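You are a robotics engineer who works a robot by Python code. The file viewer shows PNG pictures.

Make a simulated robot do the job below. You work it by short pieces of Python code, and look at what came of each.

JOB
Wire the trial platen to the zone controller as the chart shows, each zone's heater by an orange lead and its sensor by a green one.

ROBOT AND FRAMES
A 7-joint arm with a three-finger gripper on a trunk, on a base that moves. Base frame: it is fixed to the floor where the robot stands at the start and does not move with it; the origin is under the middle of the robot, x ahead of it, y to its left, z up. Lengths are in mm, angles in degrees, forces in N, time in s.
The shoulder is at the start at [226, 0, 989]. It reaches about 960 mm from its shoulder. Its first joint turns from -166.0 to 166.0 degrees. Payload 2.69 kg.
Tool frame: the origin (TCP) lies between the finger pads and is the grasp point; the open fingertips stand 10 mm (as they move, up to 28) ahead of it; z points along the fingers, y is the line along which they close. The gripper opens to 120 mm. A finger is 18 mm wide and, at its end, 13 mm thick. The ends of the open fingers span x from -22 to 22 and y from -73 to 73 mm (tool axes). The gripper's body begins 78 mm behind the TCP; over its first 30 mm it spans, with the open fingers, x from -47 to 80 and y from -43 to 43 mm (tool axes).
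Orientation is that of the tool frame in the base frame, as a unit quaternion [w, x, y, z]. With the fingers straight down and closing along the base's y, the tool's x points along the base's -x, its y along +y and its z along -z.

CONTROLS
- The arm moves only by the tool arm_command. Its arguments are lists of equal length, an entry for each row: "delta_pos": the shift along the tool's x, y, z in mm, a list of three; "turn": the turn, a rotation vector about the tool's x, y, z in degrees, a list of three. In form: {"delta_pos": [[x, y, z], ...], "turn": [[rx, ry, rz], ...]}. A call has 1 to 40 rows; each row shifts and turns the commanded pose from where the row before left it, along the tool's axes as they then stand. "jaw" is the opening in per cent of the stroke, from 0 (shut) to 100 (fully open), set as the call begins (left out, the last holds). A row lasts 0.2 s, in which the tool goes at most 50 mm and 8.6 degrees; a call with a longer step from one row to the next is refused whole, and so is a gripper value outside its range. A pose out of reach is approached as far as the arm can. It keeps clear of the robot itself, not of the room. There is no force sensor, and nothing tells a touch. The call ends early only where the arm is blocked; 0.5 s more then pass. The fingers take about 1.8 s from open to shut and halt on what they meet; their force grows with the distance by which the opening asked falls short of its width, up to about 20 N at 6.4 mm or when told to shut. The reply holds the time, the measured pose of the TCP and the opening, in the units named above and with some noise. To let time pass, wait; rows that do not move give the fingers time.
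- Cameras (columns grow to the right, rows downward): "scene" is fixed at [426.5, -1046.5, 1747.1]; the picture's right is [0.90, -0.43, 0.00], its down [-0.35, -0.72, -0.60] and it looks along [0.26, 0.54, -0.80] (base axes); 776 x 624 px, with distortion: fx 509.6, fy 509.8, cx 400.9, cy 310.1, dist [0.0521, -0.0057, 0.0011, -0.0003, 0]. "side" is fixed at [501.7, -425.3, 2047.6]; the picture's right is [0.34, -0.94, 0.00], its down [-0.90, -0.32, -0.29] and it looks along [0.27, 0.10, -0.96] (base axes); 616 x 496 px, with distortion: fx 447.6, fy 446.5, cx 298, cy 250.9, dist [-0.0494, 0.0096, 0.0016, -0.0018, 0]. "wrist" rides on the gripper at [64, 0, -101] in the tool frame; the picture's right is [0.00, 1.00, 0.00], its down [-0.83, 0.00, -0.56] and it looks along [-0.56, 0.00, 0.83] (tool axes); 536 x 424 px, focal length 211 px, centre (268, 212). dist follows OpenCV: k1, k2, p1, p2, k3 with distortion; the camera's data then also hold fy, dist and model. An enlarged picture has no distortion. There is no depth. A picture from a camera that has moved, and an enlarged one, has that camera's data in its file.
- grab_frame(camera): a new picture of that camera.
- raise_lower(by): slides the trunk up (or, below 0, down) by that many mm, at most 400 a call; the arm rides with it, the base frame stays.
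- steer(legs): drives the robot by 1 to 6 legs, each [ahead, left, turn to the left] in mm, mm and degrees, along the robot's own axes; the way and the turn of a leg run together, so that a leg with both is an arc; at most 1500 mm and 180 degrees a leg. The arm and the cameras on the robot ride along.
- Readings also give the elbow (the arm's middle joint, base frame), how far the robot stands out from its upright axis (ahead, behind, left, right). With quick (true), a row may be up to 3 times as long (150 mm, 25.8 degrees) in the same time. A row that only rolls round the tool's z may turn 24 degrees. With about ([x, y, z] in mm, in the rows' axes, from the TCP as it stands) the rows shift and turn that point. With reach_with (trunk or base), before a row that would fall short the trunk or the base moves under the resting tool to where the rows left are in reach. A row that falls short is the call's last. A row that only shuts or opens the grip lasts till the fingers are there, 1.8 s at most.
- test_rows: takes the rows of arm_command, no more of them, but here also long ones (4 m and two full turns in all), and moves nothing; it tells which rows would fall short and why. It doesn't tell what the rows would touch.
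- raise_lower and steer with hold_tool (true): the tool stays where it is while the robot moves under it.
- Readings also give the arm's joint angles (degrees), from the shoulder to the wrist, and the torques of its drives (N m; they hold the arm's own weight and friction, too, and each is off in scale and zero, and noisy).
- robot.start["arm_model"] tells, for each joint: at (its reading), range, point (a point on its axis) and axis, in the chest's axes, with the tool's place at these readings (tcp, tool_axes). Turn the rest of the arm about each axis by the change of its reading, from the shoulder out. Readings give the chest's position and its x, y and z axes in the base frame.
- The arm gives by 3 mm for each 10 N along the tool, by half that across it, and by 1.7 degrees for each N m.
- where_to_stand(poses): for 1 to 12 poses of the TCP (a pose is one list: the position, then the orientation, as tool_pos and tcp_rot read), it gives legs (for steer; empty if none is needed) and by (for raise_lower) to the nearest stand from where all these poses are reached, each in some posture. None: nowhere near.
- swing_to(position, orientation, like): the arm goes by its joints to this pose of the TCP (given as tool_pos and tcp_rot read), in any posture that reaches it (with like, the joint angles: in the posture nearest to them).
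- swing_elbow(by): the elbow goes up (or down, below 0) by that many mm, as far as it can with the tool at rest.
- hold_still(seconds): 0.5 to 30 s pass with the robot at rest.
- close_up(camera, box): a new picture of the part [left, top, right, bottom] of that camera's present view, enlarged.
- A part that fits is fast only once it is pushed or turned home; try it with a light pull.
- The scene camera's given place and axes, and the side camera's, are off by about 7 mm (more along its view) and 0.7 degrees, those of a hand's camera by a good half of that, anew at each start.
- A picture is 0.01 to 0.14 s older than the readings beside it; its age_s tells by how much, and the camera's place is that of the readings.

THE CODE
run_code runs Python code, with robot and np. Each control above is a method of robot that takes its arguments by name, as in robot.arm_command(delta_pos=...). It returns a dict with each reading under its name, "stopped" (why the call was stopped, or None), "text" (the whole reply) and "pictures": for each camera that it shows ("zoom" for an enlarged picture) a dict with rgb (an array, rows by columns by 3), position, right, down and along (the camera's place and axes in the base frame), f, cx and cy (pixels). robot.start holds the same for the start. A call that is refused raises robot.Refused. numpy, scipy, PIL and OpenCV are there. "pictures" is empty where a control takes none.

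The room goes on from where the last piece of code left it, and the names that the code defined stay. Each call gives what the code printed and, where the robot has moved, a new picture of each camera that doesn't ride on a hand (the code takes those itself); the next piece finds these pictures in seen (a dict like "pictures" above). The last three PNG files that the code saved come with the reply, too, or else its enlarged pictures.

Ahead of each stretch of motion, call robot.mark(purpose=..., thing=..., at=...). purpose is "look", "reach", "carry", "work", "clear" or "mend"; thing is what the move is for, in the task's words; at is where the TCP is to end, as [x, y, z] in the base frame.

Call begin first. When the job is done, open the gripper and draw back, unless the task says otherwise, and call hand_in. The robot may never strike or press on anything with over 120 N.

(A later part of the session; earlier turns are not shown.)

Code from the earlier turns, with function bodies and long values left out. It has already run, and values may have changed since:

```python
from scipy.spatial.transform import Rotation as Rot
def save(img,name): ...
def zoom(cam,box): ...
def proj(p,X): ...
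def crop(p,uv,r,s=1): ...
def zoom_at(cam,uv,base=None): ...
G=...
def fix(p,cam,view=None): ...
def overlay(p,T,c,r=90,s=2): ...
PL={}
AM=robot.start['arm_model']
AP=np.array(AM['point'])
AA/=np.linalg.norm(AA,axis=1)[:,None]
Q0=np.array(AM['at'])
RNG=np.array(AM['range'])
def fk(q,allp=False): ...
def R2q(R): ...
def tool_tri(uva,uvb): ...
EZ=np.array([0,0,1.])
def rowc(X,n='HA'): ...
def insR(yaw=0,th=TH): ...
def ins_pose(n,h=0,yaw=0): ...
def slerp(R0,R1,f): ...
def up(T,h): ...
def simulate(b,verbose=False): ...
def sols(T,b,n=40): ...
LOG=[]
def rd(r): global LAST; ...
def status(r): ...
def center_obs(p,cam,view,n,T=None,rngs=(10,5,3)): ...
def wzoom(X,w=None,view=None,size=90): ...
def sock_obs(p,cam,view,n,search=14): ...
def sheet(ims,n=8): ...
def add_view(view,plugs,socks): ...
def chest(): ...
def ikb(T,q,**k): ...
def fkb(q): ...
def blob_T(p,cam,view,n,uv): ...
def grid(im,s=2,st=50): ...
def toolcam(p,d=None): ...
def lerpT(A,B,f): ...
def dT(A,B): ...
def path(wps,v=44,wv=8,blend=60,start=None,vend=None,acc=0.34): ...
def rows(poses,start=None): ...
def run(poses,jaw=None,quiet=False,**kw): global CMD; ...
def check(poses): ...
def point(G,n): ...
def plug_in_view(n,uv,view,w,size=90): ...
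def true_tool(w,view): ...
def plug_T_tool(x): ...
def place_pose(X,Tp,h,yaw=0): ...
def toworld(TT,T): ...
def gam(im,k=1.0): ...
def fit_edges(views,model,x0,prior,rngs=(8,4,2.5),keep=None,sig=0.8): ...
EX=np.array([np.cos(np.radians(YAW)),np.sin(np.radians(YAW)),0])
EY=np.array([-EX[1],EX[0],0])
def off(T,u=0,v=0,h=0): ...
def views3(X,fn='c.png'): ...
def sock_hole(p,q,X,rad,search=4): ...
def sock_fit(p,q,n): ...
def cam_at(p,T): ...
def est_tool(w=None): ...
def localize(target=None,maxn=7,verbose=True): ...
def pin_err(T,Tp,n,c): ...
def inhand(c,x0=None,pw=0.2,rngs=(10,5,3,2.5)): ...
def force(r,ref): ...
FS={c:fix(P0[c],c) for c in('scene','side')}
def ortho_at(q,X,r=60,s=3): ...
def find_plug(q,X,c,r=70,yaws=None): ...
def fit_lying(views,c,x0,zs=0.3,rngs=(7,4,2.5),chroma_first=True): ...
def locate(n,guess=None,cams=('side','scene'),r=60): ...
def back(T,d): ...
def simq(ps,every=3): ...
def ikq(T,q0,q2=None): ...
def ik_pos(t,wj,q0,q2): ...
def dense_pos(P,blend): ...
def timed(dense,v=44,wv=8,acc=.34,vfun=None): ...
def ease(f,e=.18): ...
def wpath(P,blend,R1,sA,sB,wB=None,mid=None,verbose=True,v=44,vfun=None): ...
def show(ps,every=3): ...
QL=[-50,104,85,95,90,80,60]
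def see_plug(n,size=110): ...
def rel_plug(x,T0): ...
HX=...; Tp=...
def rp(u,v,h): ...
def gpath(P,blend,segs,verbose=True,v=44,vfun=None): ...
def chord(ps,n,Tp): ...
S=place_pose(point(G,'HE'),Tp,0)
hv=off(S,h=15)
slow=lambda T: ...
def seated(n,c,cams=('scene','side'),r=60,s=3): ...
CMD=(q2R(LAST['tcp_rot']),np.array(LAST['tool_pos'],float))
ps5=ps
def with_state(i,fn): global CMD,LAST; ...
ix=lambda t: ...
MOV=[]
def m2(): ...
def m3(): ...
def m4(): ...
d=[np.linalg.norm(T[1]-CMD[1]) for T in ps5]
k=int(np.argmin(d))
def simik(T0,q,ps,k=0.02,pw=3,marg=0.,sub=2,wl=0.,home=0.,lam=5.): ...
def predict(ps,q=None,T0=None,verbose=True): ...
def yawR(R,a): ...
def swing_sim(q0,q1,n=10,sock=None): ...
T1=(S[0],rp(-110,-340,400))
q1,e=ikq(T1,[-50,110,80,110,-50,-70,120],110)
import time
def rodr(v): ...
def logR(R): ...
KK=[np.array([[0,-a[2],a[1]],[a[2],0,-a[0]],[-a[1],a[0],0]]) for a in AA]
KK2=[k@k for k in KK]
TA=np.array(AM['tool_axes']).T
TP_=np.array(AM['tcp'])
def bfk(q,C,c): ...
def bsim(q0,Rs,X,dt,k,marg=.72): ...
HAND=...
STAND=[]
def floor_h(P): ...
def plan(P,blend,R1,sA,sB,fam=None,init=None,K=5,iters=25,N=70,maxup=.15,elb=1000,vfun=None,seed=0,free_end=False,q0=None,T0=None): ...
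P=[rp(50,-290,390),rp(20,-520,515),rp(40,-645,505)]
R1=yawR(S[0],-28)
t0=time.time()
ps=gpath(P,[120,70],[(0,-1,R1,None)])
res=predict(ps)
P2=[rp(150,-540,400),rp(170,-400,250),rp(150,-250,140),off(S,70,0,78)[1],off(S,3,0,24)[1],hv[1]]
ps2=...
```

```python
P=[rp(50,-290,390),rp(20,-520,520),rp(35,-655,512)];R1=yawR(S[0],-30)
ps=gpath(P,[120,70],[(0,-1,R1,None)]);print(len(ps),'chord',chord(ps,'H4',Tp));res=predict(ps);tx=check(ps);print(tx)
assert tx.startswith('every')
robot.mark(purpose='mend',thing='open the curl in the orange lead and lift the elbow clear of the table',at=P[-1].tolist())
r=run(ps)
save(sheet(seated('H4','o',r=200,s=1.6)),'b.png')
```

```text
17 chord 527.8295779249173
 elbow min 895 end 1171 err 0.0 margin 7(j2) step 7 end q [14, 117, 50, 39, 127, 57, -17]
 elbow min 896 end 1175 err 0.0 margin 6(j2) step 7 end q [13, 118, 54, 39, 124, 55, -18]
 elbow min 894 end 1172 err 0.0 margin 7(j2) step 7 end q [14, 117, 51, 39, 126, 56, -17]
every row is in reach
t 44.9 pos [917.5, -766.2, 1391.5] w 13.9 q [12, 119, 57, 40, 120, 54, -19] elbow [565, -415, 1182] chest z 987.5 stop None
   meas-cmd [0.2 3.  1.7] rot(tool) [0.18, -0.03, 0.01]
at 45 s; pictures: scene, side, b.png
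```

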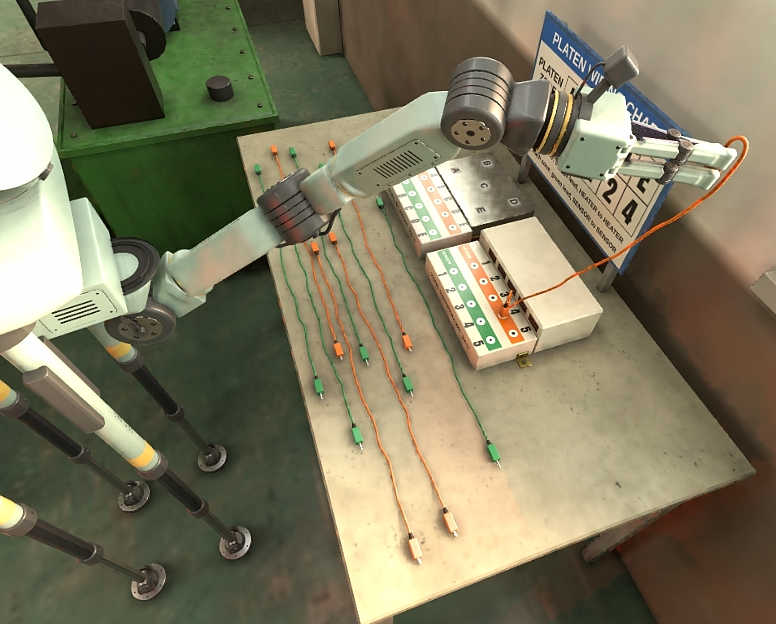

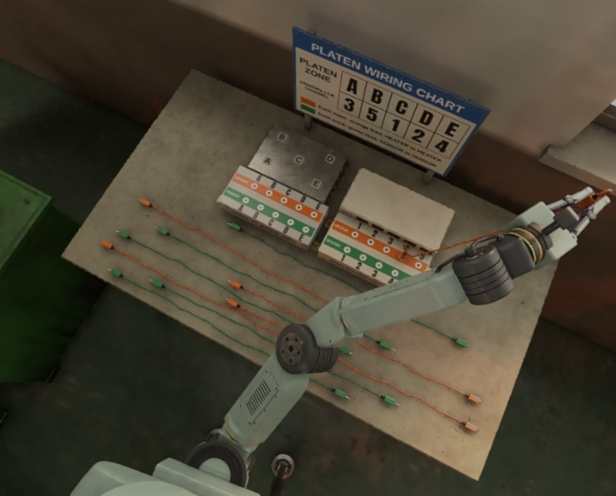

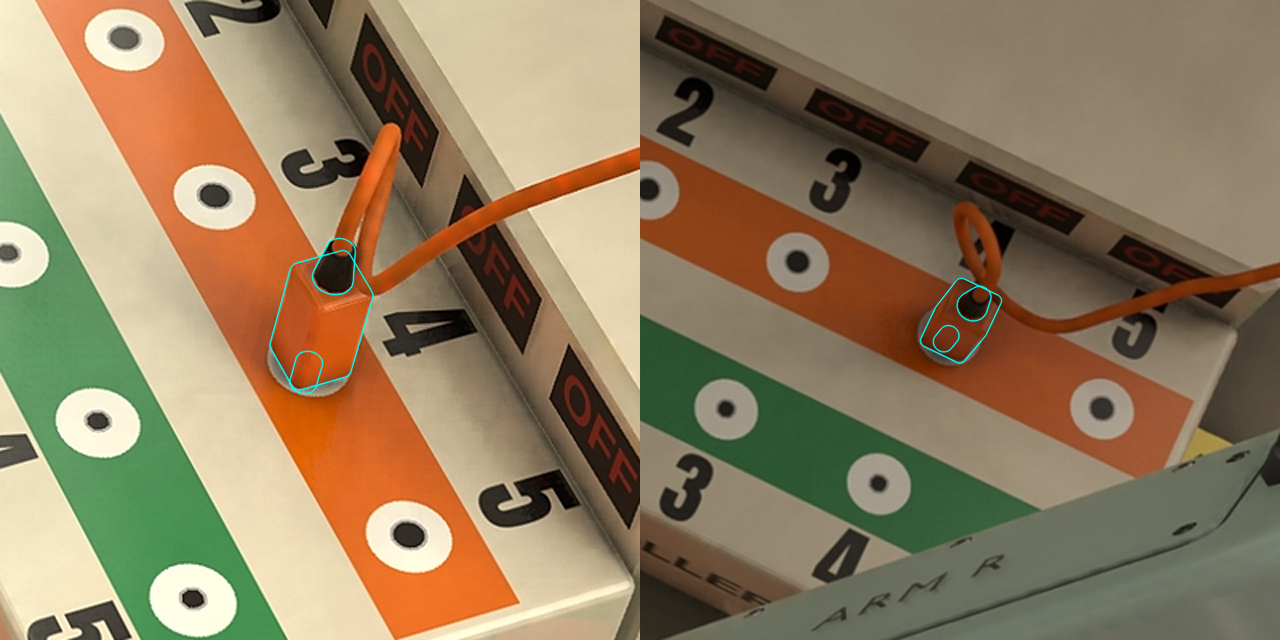

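```python
P2=[rp(135,-560,450),rp(175,-450,300),rp(160,-270,150),off(S,70,0,78)[1],off(S,3,0,24)[1],hv[1]]
cands=[]
for init,seed in(([[0,0,-20],[0,0,-45],[0,0,-55],[0,0,-55],[0,0,-35]],0),([[-5,-28,-11],[-12,-37,-19],[-27,-22,-13],[-24,-6,-12],[-19,-9,-16]],1),([[0,-25,-15],[0,-25,-25],[0,-10,-5],[0,0,5],[0,0,5]],2),([[0,-35,0],[0,-30,10],[0,-10,10],[0,0,10],[0,0,5]],3)):
    ps2=plan(P2,[70,80,60,40,8],S[0],0,50,fam=-1,init=init,vfun=slow,maxup=.55,iters=40,N=90,seed=seed)
    print(len(ps2),'chord',round(chord(ps2,'H4',Tp)));res=predict(ps2);cands.append(ps2);print([round(fkb(q)[2][3][2]) for q in res[0][4]],[round(q[5]) for q in res[0][4]])
```

```text
plan cost 163.1 offsets [[-2, -1, 7], [-2, -3, 11], [-5, -6, 16], [-5, -7, 16], [-6, -10, 18]]
24 chord 520
 elbow min 846 end 846 err 28.6 margin 0(j5) step 13 end q [-67, 66, 81, 120, 164, 49, -56]
 elbow min 870 end 870 err 33.8 margin 0(j5) step 14 end q [-67, 70, 84, 120, 164, 48, -62]
 elbow min 805 end 805 err 26.9 margin 0(j5) step 13 end q [-65, 58, 76, 120, 164, 51, -46]
[1174, 1164, 1152, 1138, 1120, 1101, 1083, 1066, 1051, 1041, 1035, 1037, 1051, 1077, 1106, 1121, 1104, 1058, 1006, 963, 926, 894, 867, 846] [54, 53, 51, 49, 48, 48, 48, 49, 50, 51, 51, 51, 54, 56, 55, 48, 42, 42, 44, 46, 47, 48, 48, 49]
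plan cost 18.3 offsets [[-3, -32, -9], [-17, -25, -14], [-34, -14, -10], [-14, -3, -8], [-12, -8, -4]]
27 chord 520
 elbow min 1014 end 1052 err 0.8 margin 6(j2) step 27 end q [-66, 102, 102, 120, 1, -45, 75]
 elbow min 1017 end 1123 err 0.2 margin 1(j2) step 19 end q [-62, 114, 111, 120, 6, -46, 56]
 elbow min 1002 end 1002 err 0.9 margin 6(j2) step 27 end q [-67, 93, 97, 120, -3, -45, 87]
[1173, 1156, 1125, 1097, 1071, 1051, 1031, 1014, 1030, 1023, 1016, 1031, 1069, 1103, 1128, 1116, 1089, 1093, 1124, 1141, 1134, 1113, 1095, 1081, 1069, 1059, 1052] [54, 51, 43, 34, 24, 11, 5, 2, -7, -12, -17, -20, -18, -16, -14, -18, -25, -31, -34, -36, -40, -42, -43, -44, -45, -45, -45]
plan cost 52.6 offsets [[-7, -23, -6], [-17, -22, -21], [-10, -16, -3], [6, -16, 6], [2, -14, 12]]
26 chord 520
 elbow min 980 end 1032 err 0.8 margin 2(j2) step 47 end q [-66, 98, 100, 120, 0, -45, 80]
 elbow min 721 end 721 err 77.4 margin 0(j5) step 50 end q [-54, 39, 56, 120, 163, 56, -21]
 elbow min 980 end 983 err 0.9 margin 6(j2) step 48 end q [-67, 90, 95, 120, -4, -45, 92]
[1173, 1158, 1130, 1097, 1062, 1056, 1001, 980, 1081, 1130, 1156, 1166, 1165, 1150, 1120, 1095, 1090, 1098, 1100, 1087, 1068, 1056, 1047, 1040, 1035, 1032] [54, 51, 44, 35, 24, 8, 17, 16, -11, -20, -26, -30, -33, -38, -45, -50, -50, -45, -41, -41, -43, -44, -44, -45, -45, -45]
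plan cost 50.8 offsets [[-13, -35, -11], [-13, -31, -3], [-20, -14, 4], [-13, -4, 7], [-7, 8, -2]]
26 chord 520
 elbow min 982 end 987 err 0.1 margin 6(j2) step 44 end q [-67, 91, 96, 120, -4, -45, 90]
 elbow min 1019 end 1019 err 0.5 margin 6(j2) step 45 end q [-67, 96, 99, 120, -1, -45, 83]
 elbow min 933 end 933 err 0.1 margin 6(j2) step 45 end q [-68, 81, 90, 120, -7, -46, 103]
[1172, 1152, 1117, 1086, 1060, 1053, 982, 1031, 1050, 1058, 1062, 1068, 1075, 1084, 1098, 1115, 1113, 1084, 1053, 1026, 1011, 1003, 998, 993, 989, 987] [54, 50, 40, 31, 20, 5, 10, -13, -22, -27, -31, -34, -36, -36, -30, -24, -24, -32, -38, -42, -44, -44, -45, -45, -45, -45]
at 45 s; pictures: none, as the robot has not moved
```

```python
def robust(ps,n=14,verbose=True):
    rs=np.random.RandomState(1);out=[]
    for i in range(n):
        kw=dict(k=rs.uniform(.03,.3),pw=rs.choice([1,2]),marg=rs.uniform(.62,.8),sub=rs.choice([1,2,4]),lam=rs.choice([2,5,15,30]),wl=rs.choice([0,0,4]))
        Q=simik(CMD,np.array(LAST['joint angles'])+rs.randn(7)*.4,ps,**kw);ez=np.array([fkb(q)[2][3][2] for q in Q]);out.append((ez,Q))
    E=np.array([o[0] for o in out]);fam=[int(np.sign(o[1][-1,5])) for o in out]
    if verbose: print('elbow worst per row',np.round(E.min(0)).astype(int).tolist(),'fam',fam)
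    return E.min(),fam
ps=cands[1];robust(ps,24);print(check(ps));show(ps,2)
```

```text
elbow worst per row [1158, 1139, 1108, 1082, 1055, 1030, 1004, 981, 956, 921, 886, 860, 856, 860, 861, 839, 805, 777, 761, 747, 724, 706, 697, 691, 687, 684, 683] fam [1, 1, 1, 1, -1, -1, 1, -1, 1, 1, -1, -1, -1, -1, 1, 1, 1, 1, -1, 1, -1, 1, -1, -1]
every row is in reach
0 [  45. -646.  506.] z [0.78, -0.61, -0.13] x [0.1, -0.08, 0.99]
2 [  90. -603.  478.] z [0.78, -0.62, 0.01] x [-0.07, -0.08, 0.99]
4 [ 122. -568.  450.] z [0.73, -0.65, 0.23] x [-0.34, -0.05, 0.94]
6 [ 150. -519.  394.] z [0.66, -0.65, 0.38] x [-0.43, 0.09, 0.9]
8 [ 163. -480.  342.] z [0.7, -0.6, 0.39] x [-0.26, 0.29, 0.92]
10 [ 170. -441.  298.] z [0.77, -0.5, 0.4] x [-0.13, 0.49, 0.86]
12 [ 170. -387.  248.] z [0.86, -0.48, 0.2] x [0.01, 0.41, 0.91]
14 [ 166. -341.  209.] z [0.89, -0.45, -0.0] x [0.09, 0.18, 0.98]
16 [ 150. -275.  156.] z [0.94, -0.33, 0.05] x [0.01, 0.17, 0.98]
18 [  91. -224.  124.] z [0.98, -0.2, -0.04] x [0.06, 0.08, 1.0]
20 [  21. -193.   87.] z [0.98, -0.14, -0.14] x [0.13, -0.01, 0.99]
22 [ -11. -193.   61.] z [0.98, -0.13, -0.14] x [0.14, -0.02, 0.99]
24 [ -23. -193.   50.] z [0.98, -0.13, -0.14] x [0.14, -0.02, 0.99]
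26 [ -26. -193.   43.] z [0.98, -0.13, -0.14] x [0.14, -0.02, 0.99]
at 45 s; pictures: scene, side
```

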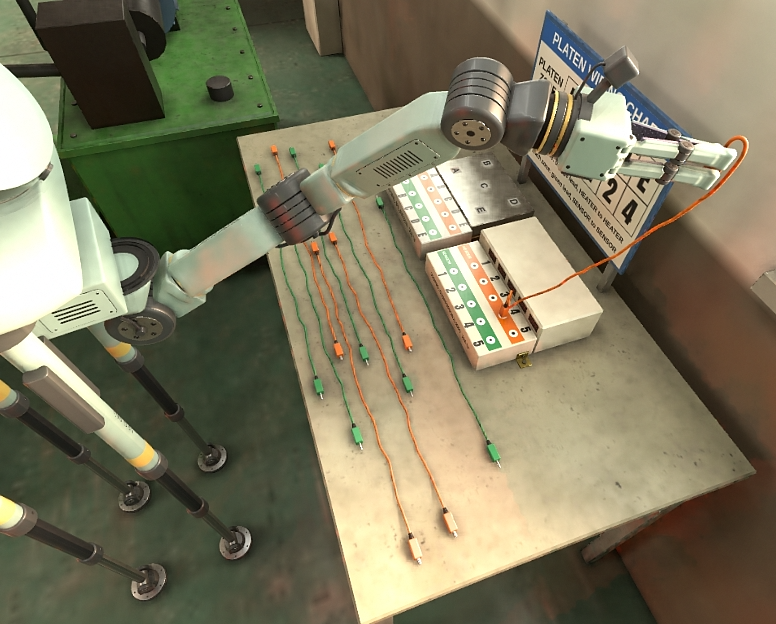

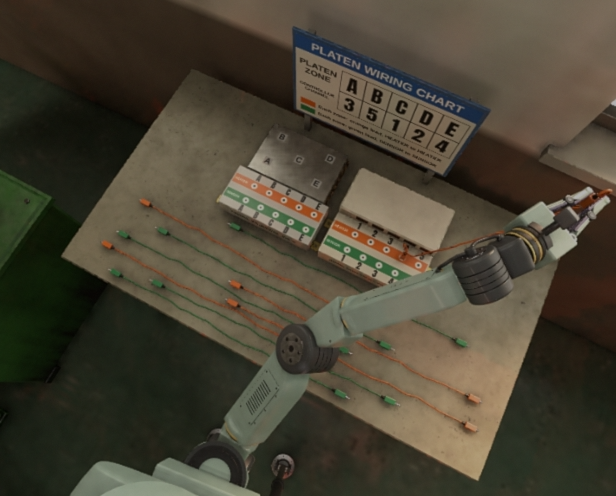

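```python
qn=np.array(LAST['joint angles'])
for tgt,yaw,q2 in((rp(90,-230,150),-12,112),(rp(120,-300,200),-25,114)):
    T1=(yawR(S[0],yaw),tgt);q1,e=ikq(T1,[-40,110,100,90,40,-30,30],q2);print(np.round(q1),e);swing_sim(qn,q1,sock='H4')
```

```text
[-52. 112. 100.  94. -13. -19.  78.] 3.765766893663868e-05
0.0 [  34. -653.  514.] [0.78, -0.61, -0.14] x [0.11, -0.08, 0.99] elbow z 1181 chord 529
0.1 [  32. -655.  506.] [0.71, -0.7, -0.1] x [-0.01, -0.14, 0.99] elbow z 1175 chord 523
0.2 [  30. -650.  489.] [0.63, -0.77, -0.06] x [-0.1, -0.17, 0.98] elbow z 1169 chord 508
0.3 [  31. -637.  468.] [0.57, -0.82, -0.03] x [-0.18, -0.16, 0.97] elbow z 1163 chord 484
0.4 [  36. -614.  442.] [0.53, -0.85, 0.0] x [-0.22, -0.14, 0.97] elbow z 1157 chord 453
0.5 [  47. -579.  413.] [0.53, -0.85, 0.04] x [-0.23, -0.1, 0.97] elbow z 1150 chord 416
0.6 [  62. -533.  380.] [0.57, -0.82, 0.07] x [-0.22, -0.07, 0.97] elbow z 1144 chord 374
0.7 [  79. -473.  339.] [0.65, -0.76, 0.08] x [-0.18, -0.04, 0.98] elbow z 1137 chord 331
0.8 [  95. -401.  289.] [0.75, -0.66, 0.06] x [-0.11, -0.03, 0.99] elbow z 1131 chord 293
0.9 [ 101. -318.  226.] [0.86, -0.51, -0.01] x [-0.01, -0.04, 1.0] elbow z 1124 chord 272
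1.0 [  90. -230.  150.] [0.93, -0.34, -0.14] x [0.13, -0.05, 0.99] elbow z 1117 chord 284
[-42. 117. 104.  81.   3.  -1.  57.] 0.0006358057067851342
0.0 [  34. -653.  514.] [0.78, -0.61, -0.14] x [0.11, -0.08, 0.99] elbow z 1181 chord 529
0.1 [  35. -652.  503.] [0.73, -0.68, -0.12] x [0.03, -0.14, 0.99] elbow z 1178 chord 520
0.2 [  38. -646.  485.] [0.67, -0.73, -0.11] x [-0.04, -0.19, 0.98] elbow z 1174 chord 502
0.3 [  43. -634.  462.] [0.62, -0.77, -0.11] x [-0.09, -0.21, 0.97] elbow z 1171 chord 477
0.4 [  50. -615.  435.] [0.59, -0.8, -0.1] x [-0.12, -0.21, 0.97] elbow z 1167 chord 446
0.5 [  61. -588.  405.] [0.57, -0.81, -0.1] x [-0.12, -0.2, 0.97] elbow z 1164 chord 411
0.6 [  74. -551.  372.] [0.58, -0.81, -0.09] x [-0.11, -0.19, 0.98] elbow z 1160 chord 372
0.7 [  89. -505.  336.] [0.62, -0.78, -0.08] x [-0.08, -0.16, 0.98] elbow z 1156 chord 332
0.8 [ 104. -447.  297.] [0.68, -0.73, -0.08] x [-0.03, -0.13, 0.99] elbow z 1153 chord 296
0.9 [ 116. -378.  252.] [0.75, -0.65, -0.1] x [0.04, -0.1, 0.99] elbow z 1149 chord 273
1.0 [ 120. -300.  200.] [0.83, -0.54, -0.14] x [0.12, -0.07, 0.99] elbow z 1145 chord 272
at 45 s; pictures: none, as the robot has not moved
```

```python
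R1=yawR(S[0],-34)
ps=gpath([rp(110,-600,445),rp(160,-545,360)],[60],[(0,-1,R1,None)]);print(len(ps),chord(ps,'H4',Tp));res=predict(ps);m,fam=robust(ps,10);tx=check(ps);print(tx)
T1=(yawR(S[0],-8),rp(95,-235,135));q1,e=ikq(T1,[-40,110,100,90,40,-30,30],112);print(np.round(q1),e);swing_sim(res[0][4][-1],q1,sock='H4')
```

```text
8 519.0818285386722
 elbow min 1073 end 1073 err 0.0 margin 6(j2) step 5 end q [3, 100, 44, 41, 115, 44, 6]
 elbow min 1079 end 1079 err 0.0 margin 6(j2) step 5 end q [1, 101, 48, 41, 111, 43, 5]
 elbow min 1074 end 1074 err 0.0 margin 6(j2) step 5 end q [2, 100, 45, 41, 114, 44, 5]
elbow worst per row [1165, 1151, 1135, 1118, 1099, 1084, 1074, 1070] fam [1, 1, 1, 1, 1, 1, 1, 1, 1, 1]
every row is in reach
[-49. 112. 102.  95. -12. -25.  75.] 2.626851968770101e-05
0.0 [ 160. -545.  360.] [0.74, -0.66, -0.14] x [0.1, -0.09, 0.99] elbow z 1073 chord 390
0.1 [ 139. -545.  398.] [0.69, -0.72, -0.02] x [-0.05, -0.07, 1.0] elbow z 1078 chord 416
0.2 [ 117. -545.  420.] [0.64, -0.77, 0.08] x [-0.17, -0.04, 0.98] elbow z 1083 chord 430
0.3 [  99. -540.  428.] [0.59, -0.79, 0.15] x [-0.25, -0.01, 0.97] elbow z 1087 chord 432
0.4 [  88. -529.  423.] [0.57, -0.8, 0.2] x [-0.3, 0.02, 0.95] elbow z 1092 chord 422
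0.5 [  84. -510.  406.] [0.58, -0.78, 0.22] x [-0.31, 0.04, 0.95] elbow z 1096 chord 402
0.6 [  88. -480.  377.] [0.63, -0.75, 0.23] x [-0.28, 0.05, 0.96] elbow z 1100 chord 372
0.7 [  98. -438.  335.] [0.7, -0.68, 0.2] x [-0.23, 0.04, 0.97] elbow z 1104 chord 335
0.8 [ 107. -382.  281.] [0.8, -0.58, 0.13] x [-0.15, 0.02, 0.99] elbow z 1108 chord 297
0.9 [ 109. -314.  214.] [0.9, -0.45, 0.02] x [-0.03, -0.01, 1.0] elbow z 1112 chord 271
1.0 [  95. -235.  135.] [0.95, -0.27, -0.14] x [0.13, -0.04, 0.99] elbow z 1116 chord 278
at 45 s; pictures: scene, side
```

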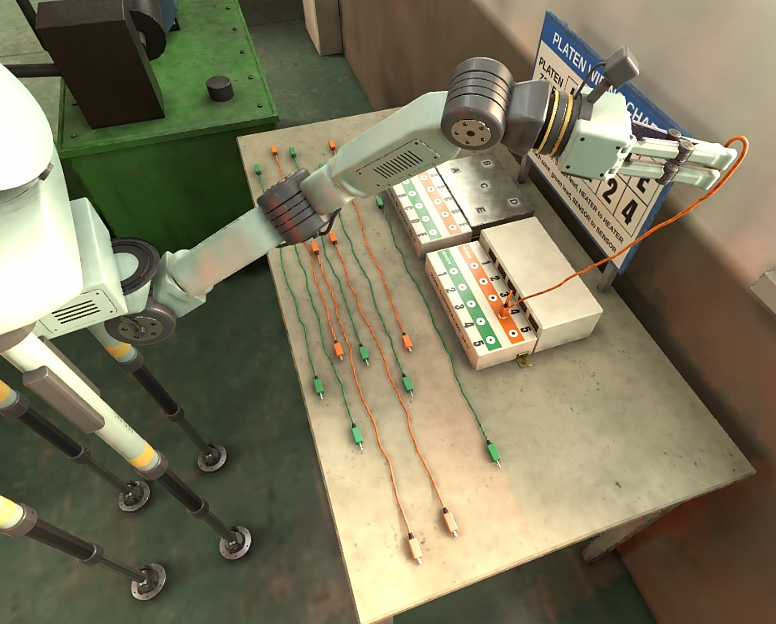

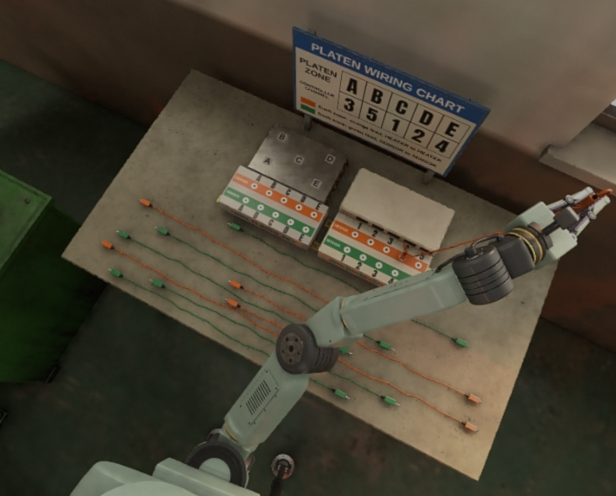

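```python
for tgt,wj,q2 in((rp(175,-400,270),(30,-18,30),112),(rp(180,-430,320),(30,-18,30),112)):
    q1,e=ik_pos(tgt,np.array(wj,float),np.array([-20,110,90,60.]),q2);print(np.round(q1),e);swing_sim(qn,q1,sock='H4',n=6)
    T1=fkb(q1)[:2];sv=CMD;CMD=T1
    ps=gpath([rp(160,-270,150),off(S,70,0,78)[1],off(S,3,0,24)[1],hv[1]],[60,40,8],[(0,-70,S[0],None)],vfun=slow);CMD=sv
    predict(ps,q1,T1)
```

```text
[-25. 112. 104.  69.  30. -18.  30.] 2.259238139475042e-06
0.0 [  34. -653.  514.] [0.78, -0.61, -0.14] x [0.11, -0.08, 0.99] elbow z 1181 chord 529
0.2 [  44. -662.  496.] [0.7, -0.71, -0.06] x [-0.01, -0.1, 0.99] elbow z 1171 chord 520
0.3 [  58. -657.  467.] [0.64, -0.77, 0.0] x [-0.1, -0.08, 0.99] elbow z 1160 chord 495
0.5 [  80. -631.  431.] [0.6, -0.79, 0.07] x [-0.14, -0.02, 0.99] elbow z 1149 chord 457
0.7 [ 110. -582.  388.] [0.63, -0.76, 0.13] x [-0.14, 0.05, 0.99] elbow z 1137 chord 409
0.8 [ 145. -505.  336.] [0.72, -0.67, 0.18] x [-0.13, 0.12, 0.98] elbow z 1126 chord 358
1.0 [ 175. -400.  270.] [0.85, -0.49, 0.19] x [-0.12, 0.17, 0.98] elbow z 1114 chord 322
 elbow min 1052 end 1052 err 0.0 margin 5(j2) step 8 end q [-66, 102, 102, 120, 1, -45, 75]
 elbow min 1100 end 1126 err 10.1 margin 0(j2) step 8 end q [-61, 115, 112, 120, 7, -46, 55]
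 elbow min 1000 end 1000 err 0.0 margin 15(j2) step 8 end q [-67, 93, 97, 120, -3, -45, 88]
[-20. 112. 101.  63.  30. -18.  30.] 1.433580202470589e-06
0.0 [  34. -653.  514.] [0.78, -0.61, -0.14] x [0.11, -0.08, 0.99] elbow z 1181 chord 529
0.2 [  44. -665.  499.] [0.7, -0.71, -0.06] x [-0.01, -0.09, 1.0] elbow z 1171 chord 524
0.3 [  57. -663.  477.] [0.63, -0.78, 0.02] x [-0.09, -0.05, 1.0] elbow z 1160 chord 506
0.5 [  78. -641.  450.] [0.6, -0.79, 0.1] x [-0.13, 0.03, 0.99] elbow z 1150 chord 478
0.7 [ 108. -596.  417.] [0.62, -0.76, 0.18] x [-0.15, 0.11, 0.98] elbow z 1139 chord 440
0.8 [ 145. -527.  376.] [0.71, -0.66, 0.25] x [-0.16, 0.19, 0.97] elbow z 1127 chord 398
1.0 [ 180. -430.  320.] [0.83, -0.48, 0.26] x [-0.17, 0.24, 0.96] elbow z 1116 chord 362
 elbow min 1046 end 1046 err 0.0 margin 7(j2) step 7 end q [-66, 100, 102, 120, 1, -45, 76]
 elbow min 1102 end 1122 err 3.6 margin 0(j2) step 7 end q [-62, 114, 111, 120, 6, -46, 57]
 elbow min 996 end 996 err 0.0 margin 15(j2) step 7 end q [-67, 92, 97, 120, -3, -45, 88]
at 45 s; pictures: none, as the robot has not moved
```

```python
q1,e=ik_pos(rp(165,-400,270),np.array((30,-20,30.)),np.array([-20,110,90,60.]),112);T1=fkb(q1)[:2]
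robot.mark(purpose='carry',thing='orange lead to platen zone E heater socket, laid behind the sockets',at=S[1].tolist())
def swing(T,q):
    global CMD
    r=robot.swing_to(position=T[1].tolist(),orientation=[float(v) for v in R2q(T[0])],like=[float(v) for v in q]);CMD=T;status(r);LOG[-1]['cmd']=CMD
    if r['stopped']: print(r['text']);raise RuntimeError('swing stopped')
swing(T1,q1)
def over(fn='a.png'): save(sheet([zoom('scene',[375,140,615,375])['rgb'],gam(zoom('side',[210,110,470,315])['rgb'])]),fn)
over()
```

```text
Traceback (most recent call last):
  File "code55", line 8, in <module>
    swing(T1,q1)
    ~~~~~^^^^^^^
  File "code55", line 6, in swing
    r=robot.swing_to(position=T[1].tolist(),orientation=[float(v) for v in R2q(T[0])],like=[float(v) for v in q]);CMD=T;status(r);LOG[-1]['cmd']=CMD
Refused: it found no way there; nothing moved
at 45 s; pictures: scene, side
```

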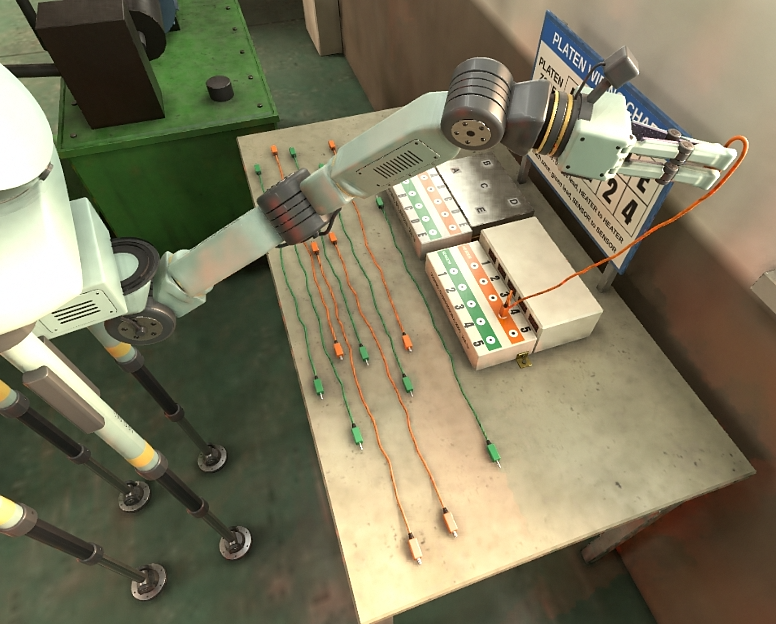

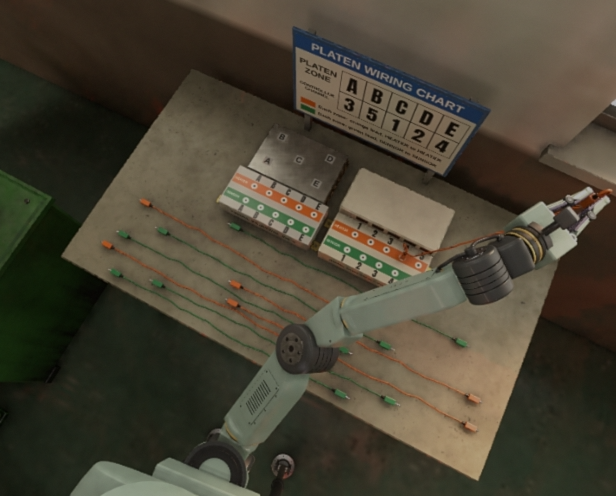

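```python
done=False
for tgt,wj in((rp(135,-380,260),(25,-25,35)),(rp(105,-340,230),(20,-28,40)),(rp(80,-300,200),(10,-30,50))):
    q1,e=ik_pos(tgt,np.array(wj,float),np.array([-20,110,90,60.]),112);T1=fkb(q1)[:2]
    try:
        swing(T1,q1);done=True;print(rowc(tgt),np.round(q1));break
    except robot.Refused as ex: print(rowc(tgt),ex)
def over(fn='a.png'): save(sheet([zoom('scene',[375,140,615,375])['rgb'],gam(zoom('side',[210,110,470,315])['rgb'])]),fn)
if done: over()
```

```text
[ 135. -380.  260.] it found no way there; nothing moved
[ 105. -340.  230.] it found no way there; nothing moved
[  80. -300.  200.] it found no way there; nothing moved
at 45 s; pictures: scene, side
```

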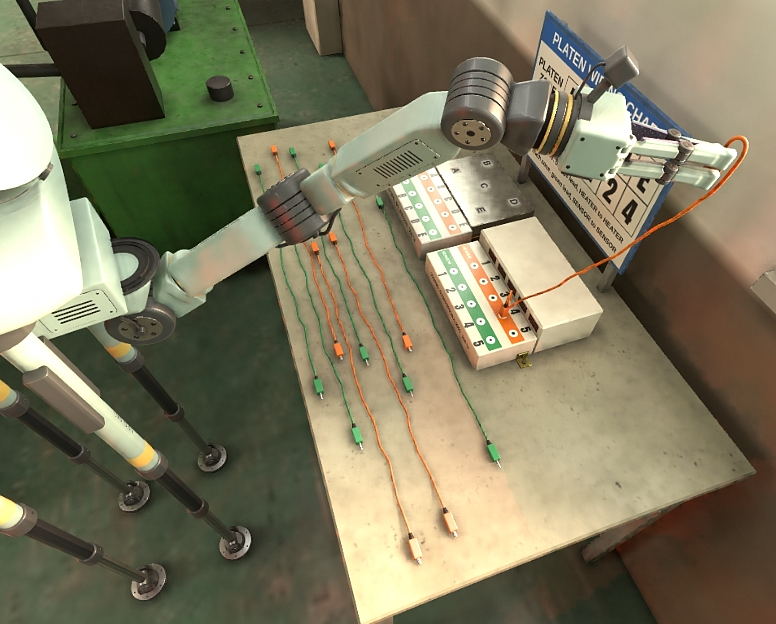

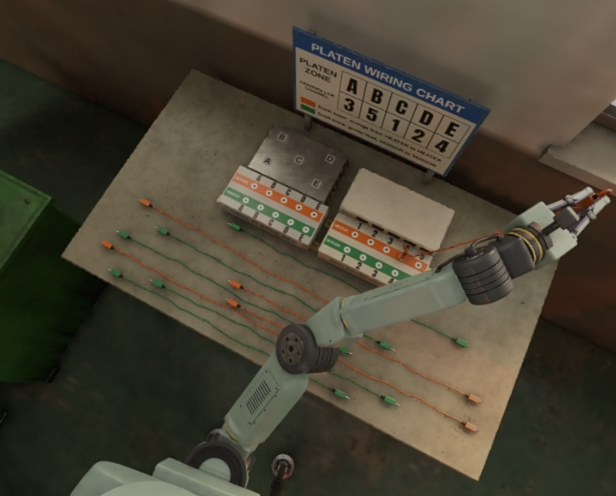

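```python
def tiltR(R,yaw=0,pitch=0,roll=0):
    R=yawR(R,yaw);f=R[:,2].copy();f[2]=0;f/=np.linalg.norm(f)
    return Rot.from_rotvec(np.radians(roll)*f).as_matrix()@Rot.from_rotvec(np.radians(pitch)*np.cross(f,EZ)).as_matrix()@R
for yaw,pitch in((-55,0),(-65,0),(-65,15),(-75,10)):
    Ry=tiltR(S[0],yaw,pitch)
    P=[rp(105,-560,440),rp(160,-430,290),rp(150,-280,165),off(S,70,0,80)[1],off(S,3,0,24)[1],hv[1]]
    ps=gpath(P,[70,80,60,40,8],[(0,('k',2),Ry,None),(('k',3),-45,S[0],None)],vfun=slow)
    print(yaw,pitch,len(ps));res=predict(ps);print([(round(q[3]),round(q[4]),round(q[5])) for q in res[0][4][::2]]);robust(ps,10)
```

```text
-55 0 26
 elbow min 694 end 694 err 0.0 margin 1(j5) step 16 end q [-41, 31, 40, 120, 163, 60, -9]
 elbow min 698 end 698 err 0.0 margin 1(j5) step 16 end q [-44, 33, 44, 120, 163, 59, -11]
 elbow min 695 end 695 err 0.0 margin 1(j5) step 16 end q [-42, 32, 41, 120, 163, 59, -10]
[(41, 122, 54), (44, 116, 52), (42, 105, 53), (35, 94, 58), (25, 87, 64), (30, 86, 67), (34, 84, 70), (66, 95, 62), (88, 116, 55), (104, 142, 56), (116, 162, 61), (119, 162, 61), (120, 162, 60)]
elbow worst per row [1164, 1146, 1125, 1105, 1086, 1069, 1061, 1065, 1054, 1031, 1009, 993, 969, 912, 863, 827, 799, 776, 755, 737, 718, 708, 702, 697, 694, 693] fam [1, 1, 1, 1, 1, 1, 1, 1, 1, 1]
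-65 0 27
 elbow min 691 end 691 err 36.3 margin 0(j4) step 27 end q [-39, 30, 37, 120, 163, 60, -8]
 elbow min 694 end 694 err 36.4 margin 0(j4) step 27 end q [-42, 31, 41, 120, 163, 60, -10]
 elbow min 693 end 693 err 36.3 margin 0(j4) step 27 end q [-41, 31, 39, 120, 163, 60, -9]
[(41, 121, 54), (43, 114, 52), (34, 99, 55), (2, 87, 66), (2, 83, 74), (2, 81, 78), (2, 81, 83), (52, 88, 71), (79, 104, 60), (97, 128, 56), (110, 154, 60), (118, 162, 61), (120, 162, 61), (120, 163, 60)]
elbow worst per row [1164, 1146, 1124, 1108, 1099, 1103, 1099, 1067, 1066, 1037, 1038, 1009, 1011, 981, 898, 852, 818, 791, 768, 749, 732, 716, 706, 700, 695, 692, 691] fam [1, 1, 1, 1, 1, 1, 1, 1, 1, 1]
-65 15 28
 elbow min 634 end 634 err 1579.6 margin 0(j1) step 95 end q [164, 10, 83, 2, 101, -115, -22]
 elbow min 1026 end 1097 err 1602.3 margin 0(j1) step 62 end q [-3, 110, -115, 19, -42, 111, 150]
 elbow min 633 end 633 err 1576.9 margin 0(j1) step 76 end q [164, 11, 93, 2, 114, -115, 9]
[(41, 122, 54), (47, 116, 49), (45, 99, 48), (31, 82, 56), (2, 73, 70), (2, 72, 75), (2, 71, 80), (2, 71, 90), (2, 81, 106), (2, 98, 101), (2, 145, 86), (2, 141, 11), (2, 147, -31), (2, 148, -115)]
elbow worst per row [1164, 1143, 1113, 1085, 1061, 1044, 1044, 1059, 1039, 1026, 1009, 1000, 983, 974, 895, 849, 818, 796, 777, 759, 743, 727, 711, 630, 697, 693, 667, 634] fam [1, 1, 1, 1, -1, 1, 1, 1, 1, 1]
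-75 10 29
 elbow min 639 end 639 err 1566.3 margin 0(j1) step 103 end q [164, 17, 113, 2, 133, -115, -23]
 elbow min 1001 end 1001 err 1592.2 margin 0(j1) step 63 end q [-9, 94, -105, 19, -25, 110, 171]
 elbow min 634 end 634 err 1562.9 margin 0(j1) step 60 end q [164, 13, 108, 2, 127, -115, 18]
[(41, 121, 54), (44, 113, 51), (34, 94, 54), (9, 80, 68), (9, 75, 77), (9, 73, 83), (9, 72, 87), (2, 75, 85), (2, 80, 98), (2, 91, 99), (2, 122, 110), (2, 153, 49), (2, 85, -2), (2, 164, -60), (2, 133, -115)]
elbow worst per row [1164, 1144, 1117, 1097, 1089, 1105, 1067, 1062, 1041, 1033, 1015, 1008, 990, 983, 954, 904, 856, 824, 800, 779, 760, 743, 727, 710, 702, 696, 692, 636, 639] fam [1, 1, 1, 1, -1, 1, 1, 1, 1, 1]
at 45 s; pictures: none, as the robot has not moved
```

```python
Ry=tiltR(S[0],-40,8)
ps=gpath([rp(115,-570,440),rp(165,-480,330),rp(160,-390,255)],[70,60],[(0,-1,Ry,None)])
print(len(ps),chord(ps,'H4',Tp));res=predict(ps);m,fam=robust(ps,12);tx=check(ps);print(tx)
if m>965 and tx.startswith('every'):
    r=run(ps)
    r=robot.swing_elbow(by=float(1165-r['elbow'][2]));status(r);LOG[-1]['cmd']=CMD
    over()
```

```text
12 518.6650687850854
 elbow min 944 end 944 err 0.0 margin 6(j2) step 7 end q [-15, 79, 36, 59, 97, 42, 30]
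 elbow min 950 end 950 err 0.0 margin 6(j2) step 7 end q [-16, 80, 39, 59, 94, 40, 30]
 elbow min 945 end 945 err 0.0 margin 7(j2) step 7 end q [-15, 79, 36, 59, 97, 42, 30]
elbow worst per row [1165, 1149, 1127, 1105, 1082, 1056, 1031, 1005, 978, 957, 945, 939] fam [1, 1, 1, 1, 1, 1, 1, 1, 1, 1, 1, 1]
every row is in reach
at 45 s; pictures: scene, side
```

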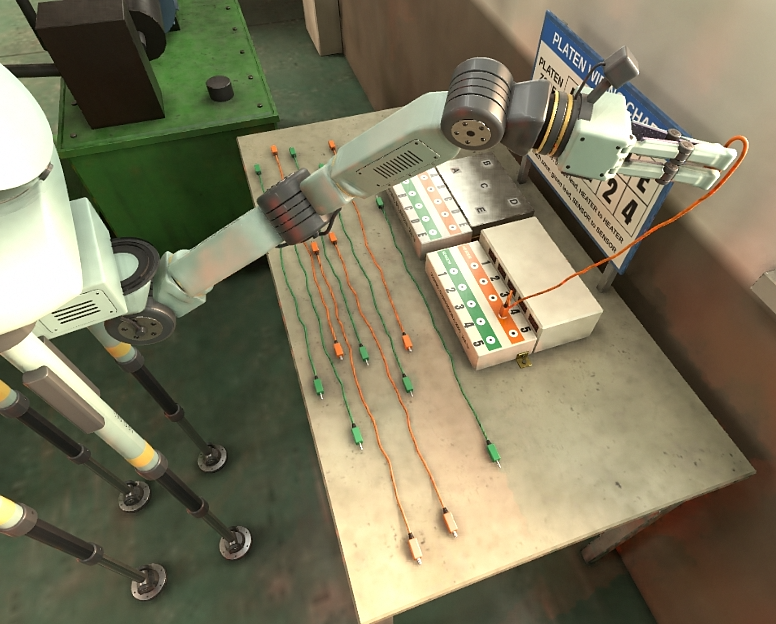

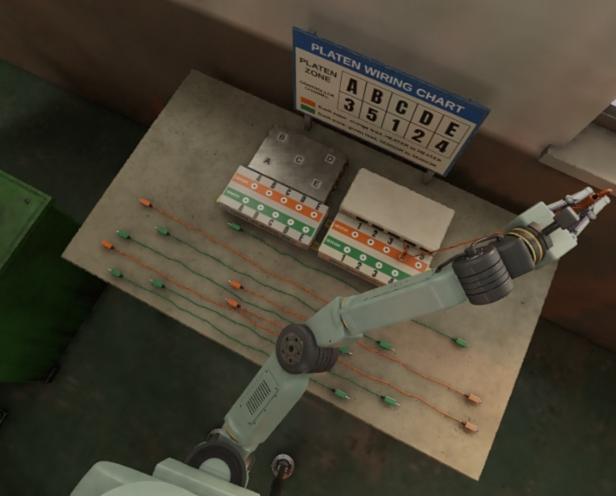

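```python
Ry=tiltR(S[0],-42,3)
ps=gpath([rp(118,-570,440),rp(162,-445,305)],[80],[(0,-1,Ry,None)])
print(len(ps),chord(ps,'H4',Tp));res=predict(ps);m,fam=robust(ps,12);tx=check(ps);print(tx)
if m>975 and tx.startswith('every'):
    r=run(ps)
    r=robot.swing_elbow(by=float(1160-r['elbow'][2]));status(r);LOG[-1]['cmd']=CMD
    over()
```

```text
10 518.6227558621598
 elbow min 1008 end 1008 err 0.0 margin 6(j2) step 7 end q [-8, 89, 35, 48, 100, 48, 27]
 elbow min 1013 end 1013 err 0.0 margin 6(j2) step 7 end q [-9, 90, 39, 48, 96, 46, 27]
 elbow min 1006 end 1006 err 0.0 margin 6(j2) step 7 end q [-7, 88, 34, 48, 101, 48, 27]
elbow worst per row [1165, 1149, 1129, 1108, 1085, 1060, 1035, 1017, 1007, 1002] fam [1, 1, 1, 1, 1, 1, 1, 1, 1, 1, 1, 1]
every row is in reach
t 47.8 pos [1071.9, -577.0, 1184.7] w 13.9 q [-10, 90, 40, 48, 95, 46, 27] elbow [632, -286, 1015] chest z 988.0 stop None
   meas-cmd [0.1 1.5 1.9] rot(tool) [-0.09, -0.02, -0.24]
t 50.2 pos [1071.9, -578.3, 1184.4] w 13.9 q [-17, 120, 112, 48, -13, 25, 67] elbow [590, -262, 1153] chest z 987.7 stop None
   meas-cmd [0.1 0.2 1.6] rot(tool) [-0.09, -0.23, -0.16]
at 50 s; pictures: scene, side, a.png
```

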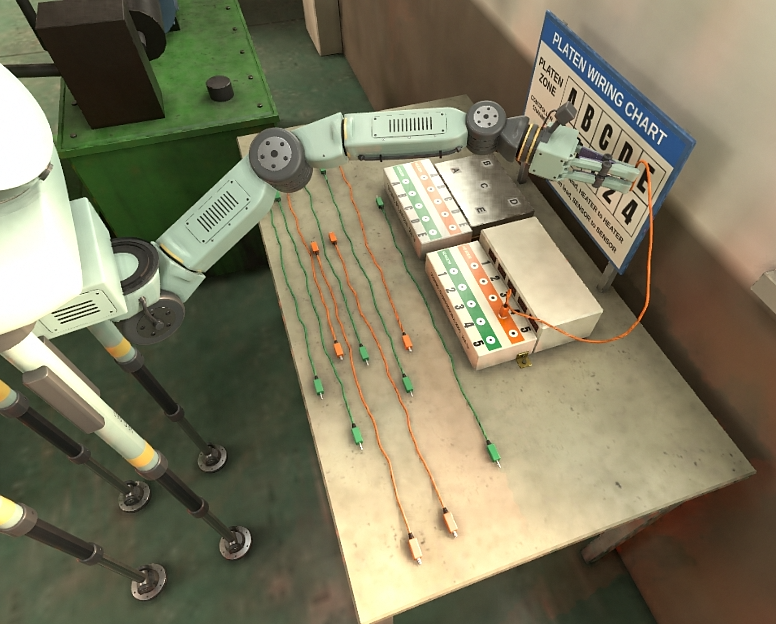

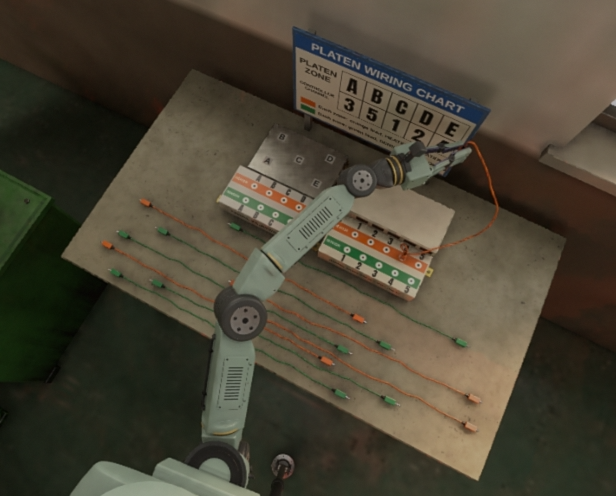

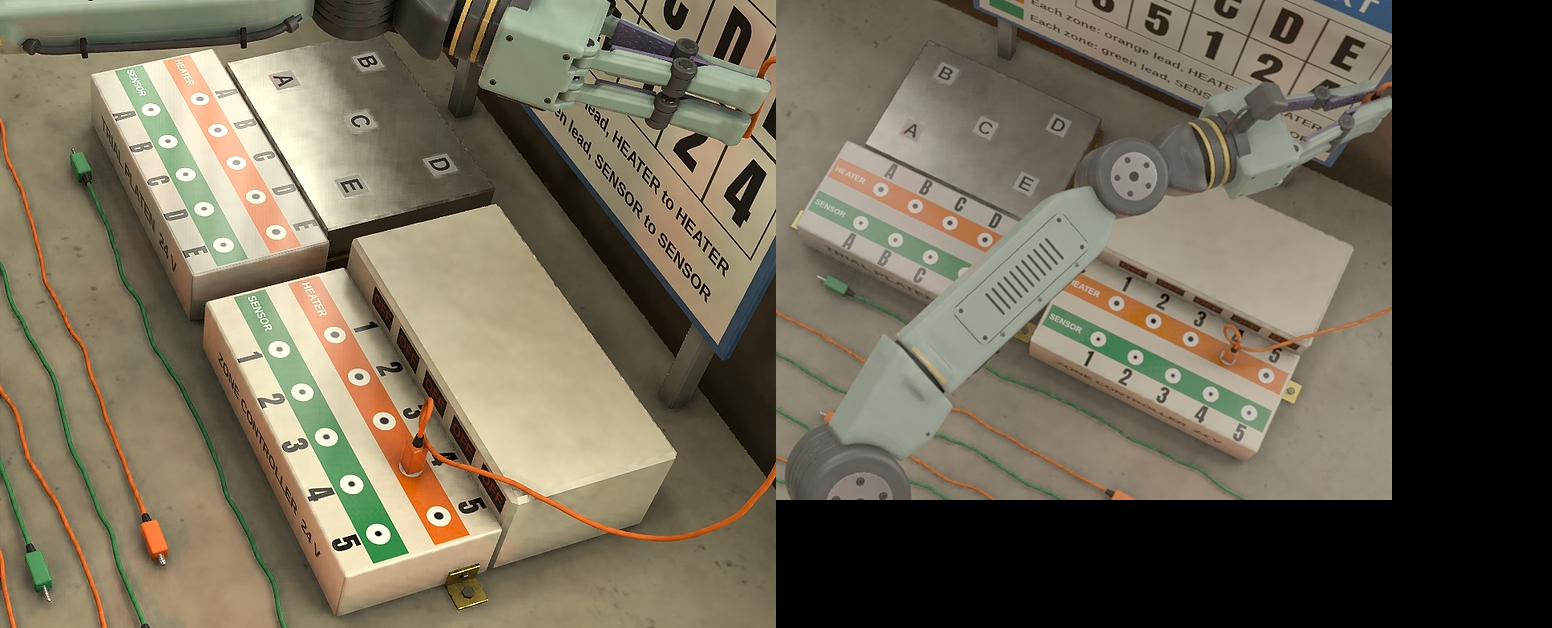

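```python
for pitch,kk in((0,1),(8,1),(0,2)):
    Rm_=tiltR(S[0],0,pitch)
    P=[rp(150,-300,240),rp(135,-225,150),off(S,65,0,78)[1],off(S,3,0,24)[1],hv[1]]
    ps=gpath(P,[70,60,40,8],[(0,('k',kk),Rm_,None),(('k',2) if kk==1 else ('k',3),-45,S[0],None)],vfun=slow)
    print(pitch,kk,len(ps));res=predict(ps);print([(round(q[3]),round(q[4]),round(q[5])) for q in res[0][4][::2]]);robust(ps,16)
```

```text
0 1 19
 elbow min 1005 end 1005 err 123.9 margin 0(j2) step 14 end q [-67, 94, 97, 120, -2, -45, 86]
 elbow min 1048 end 1048 err 112.2 margin 0(j2) step 11 end q [-66, 101, 102, 120, 1, -45, 76]
 elbow min 948 end 948 err 151.3 margin 0(j2) step 22 end q [-68, 84, 92, 120, -6, -46, 100]
[(51, -11, 23), (65, -9, 5), (77, -22, -12), (79, -38, -30), (85, -26, -33), (98, -17, -37), (112, -10, -42), (118, -5, -44), (120, -3, -45), (120, -2, -45)]
elbow worst per row [1141, 1146, 1172, 1173, 1172, 1166, 1107, 1066, 1034, 1011, 994, 978, 958, 944, 935, 930, 925, 921, 919] fam [-1, -1, -1, -1, -1, -1, -1, -1, -1, -1, -1, -1, -1, -1, -1, -1]
8 1 19
 elbow min 1025 end 1025 err 11.4 margin 0(j2) step 11 end q [-66, 97, 99, 120, -1, -45, 82]
 elbow min 1075 end 1075 err 3.3 margin 0(j2) step 12 end q [-64, 105, 105, 120, 3, -45, 69]
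 elbow min 979 end 979 err 30.4 margin 0(j2) step 12 end q [-67, 89, 95, 120, -4, -45, 92]
[(51, -11, 22), (66, -9, 2), (76, -15, -18), (82, -18, -36), (87, -7, -36), (99, -4, -38), (112, -7, -41), (118, -4, -44), (120, -2, -45), (120, -1, -45)]
elbow worst per row [1141, 1142, 1162, 1174, 1177, 1136, 1089, 1052, 1022, 1001, 999, 1001, 998, 987, 979, 974, 969, 965, 964] fam [-1, -1, -1, -1, -1, -1, -1, -1, -1, -1, -1, -1, -1, -1, -1, -1]
0 2 17
 elbow min 1032 end 1032 err 17.4 margin 0(j2) step 10 end q [-66, 98, 100, 120, 0, -45, 80]
 elbow min 1081 end 1081 err 7.8 margin 0(j2) step 10 end q [-64, 106, 106, 120, 3, -45, 68]
 elbow min 986 end 986 err 39.7 margin 0(j2) step 12 end q [-67, 90, 96, 120, -4, -45, 91]
[(50, -11, 24), (64, -8, 10), (76, -11, -8), (85, -19, -27), (98, -12, -35), (112, -6, -41), (118, -3, -44), (120, -1, -45), (120, 0, -45)]
elbow worst per row [1139, 1133, 1146, 1171, 1175, 1176, 1132, 1082, 1051, 1028, 1006, 993, 985, 980, 975, 972, 970] fam [-1, -1, -1, -1, -1, -1, -1, -1, -1, -1, -1, -1, -1, -1, -1, -1]
at 50 s; pictures: none, as the robot has not moved
```

```python
Rm_=tiltR(S[0],-5,8)
ps=gpath(P,[70,60,40,8],[(0,('k',2),Rm_,None),(('k',2),-45,S[0],None)],vfun=slow);ps+=[hv]
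res=predict(ps);m,fam=robust(ps,12);tx=check(ps);print(tx)
def hover_look(n,c,HX,pw=0.4):
    TT,obs,ims,w=localize(n);hx,Tp,im,p=inhand(c,HX,pw=pw)
    tip,face=pin_err(TT,plug_T_tool(HX),n,c);tip2,face2=pin_err(TT,Tp,n,c)
    print('tip (grasp fit)',np.round(tip,2).tolist(),'tip (new fit)',np.round(tip2,2).tolist(),'tool-cmd',np.round(TT[1]-CMD[1],1))
    X=point(G,n)+20*EZ;a=fix(zoom_at('scene',proj(FS['scene'],X)[0]),'scene');b=fix(zoom_at('side',proj(FS['side'],X)[0]),'side')
    Tw=toworld(TT,Tp)
    save(np.vstack([sheet([im,gam(overlay(b,Tw,c,60,5))[:600,:600],crop(a,proj(a,X)[0],200,1.5)]),np.pad(np.hstack([w['rgb'],gam(b['rgb'])[:424]]),((0,0),(0,1800-536-b['rgb'].shape[1]),(0,0)))]),'a.png')
    return TT,hx,b
if m>960 and max(fam)<0 and tx.startswith('every'):
    r=run(ps);TT,hx,b=hover_look('HE','o',HX)
```

```text
elbow min 1027 end 1027 err 0.0 margin 6(j2) step 10 end q [-66, 97, 100, 120, -1, -45, 81]
 elbow min 1040 end 1040 err 0.0 margin 5(j2) step 10 end q [-66, 99, 101, 120, 0, -45, 78]
 elbow min 996 end 996 err 0.0 margin 7(j2) step 10 end q [-67, 92, 97, 120, -3, -45, 88]
elbow worst per row [1139, 1129, 1131, 1141, 1125, 1102, 1076, 1058, 1061, 1054, 1040, 1022, 1010, 1004, 999, 996, 994, 994] fam [-1, -1, -1, -1, -1, -1, -1, -1, -1, -1, -1, -1]
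every row is in reach
t 53.9 pos [919.4, -302.7, 920.6] w 13.9 q [-66, 99, 101, 121, 0, -45, 78] elbow [450, -13, 1040] chest z 986.5 stop None
   meas-cmd [-0.8  0.2 -0.3] rot(tool) [-0.16, 0.05, -0.12]
sockets [('SE', 90), ('HE', 50), ('SC', 89), ('HC', 89), ('S1', 87), ('H1', 87), ('SB', 67)] max res 0.5 shift [-1.27, 0.28, -1.84, 0.01, 0.01, -0.11]
in hand [-1.46, -0.1, 1.26, -0.03, -0.04, 0.45] 0.17 48
tip (grasp fit) [-1.96, 0.66, 2.75] tip (new fit) [-1.58, 0.81, 2.53] tool-cmd [-1.9  1.1 -2.3]
at 54 s; pictures: scene, side, a.png
```

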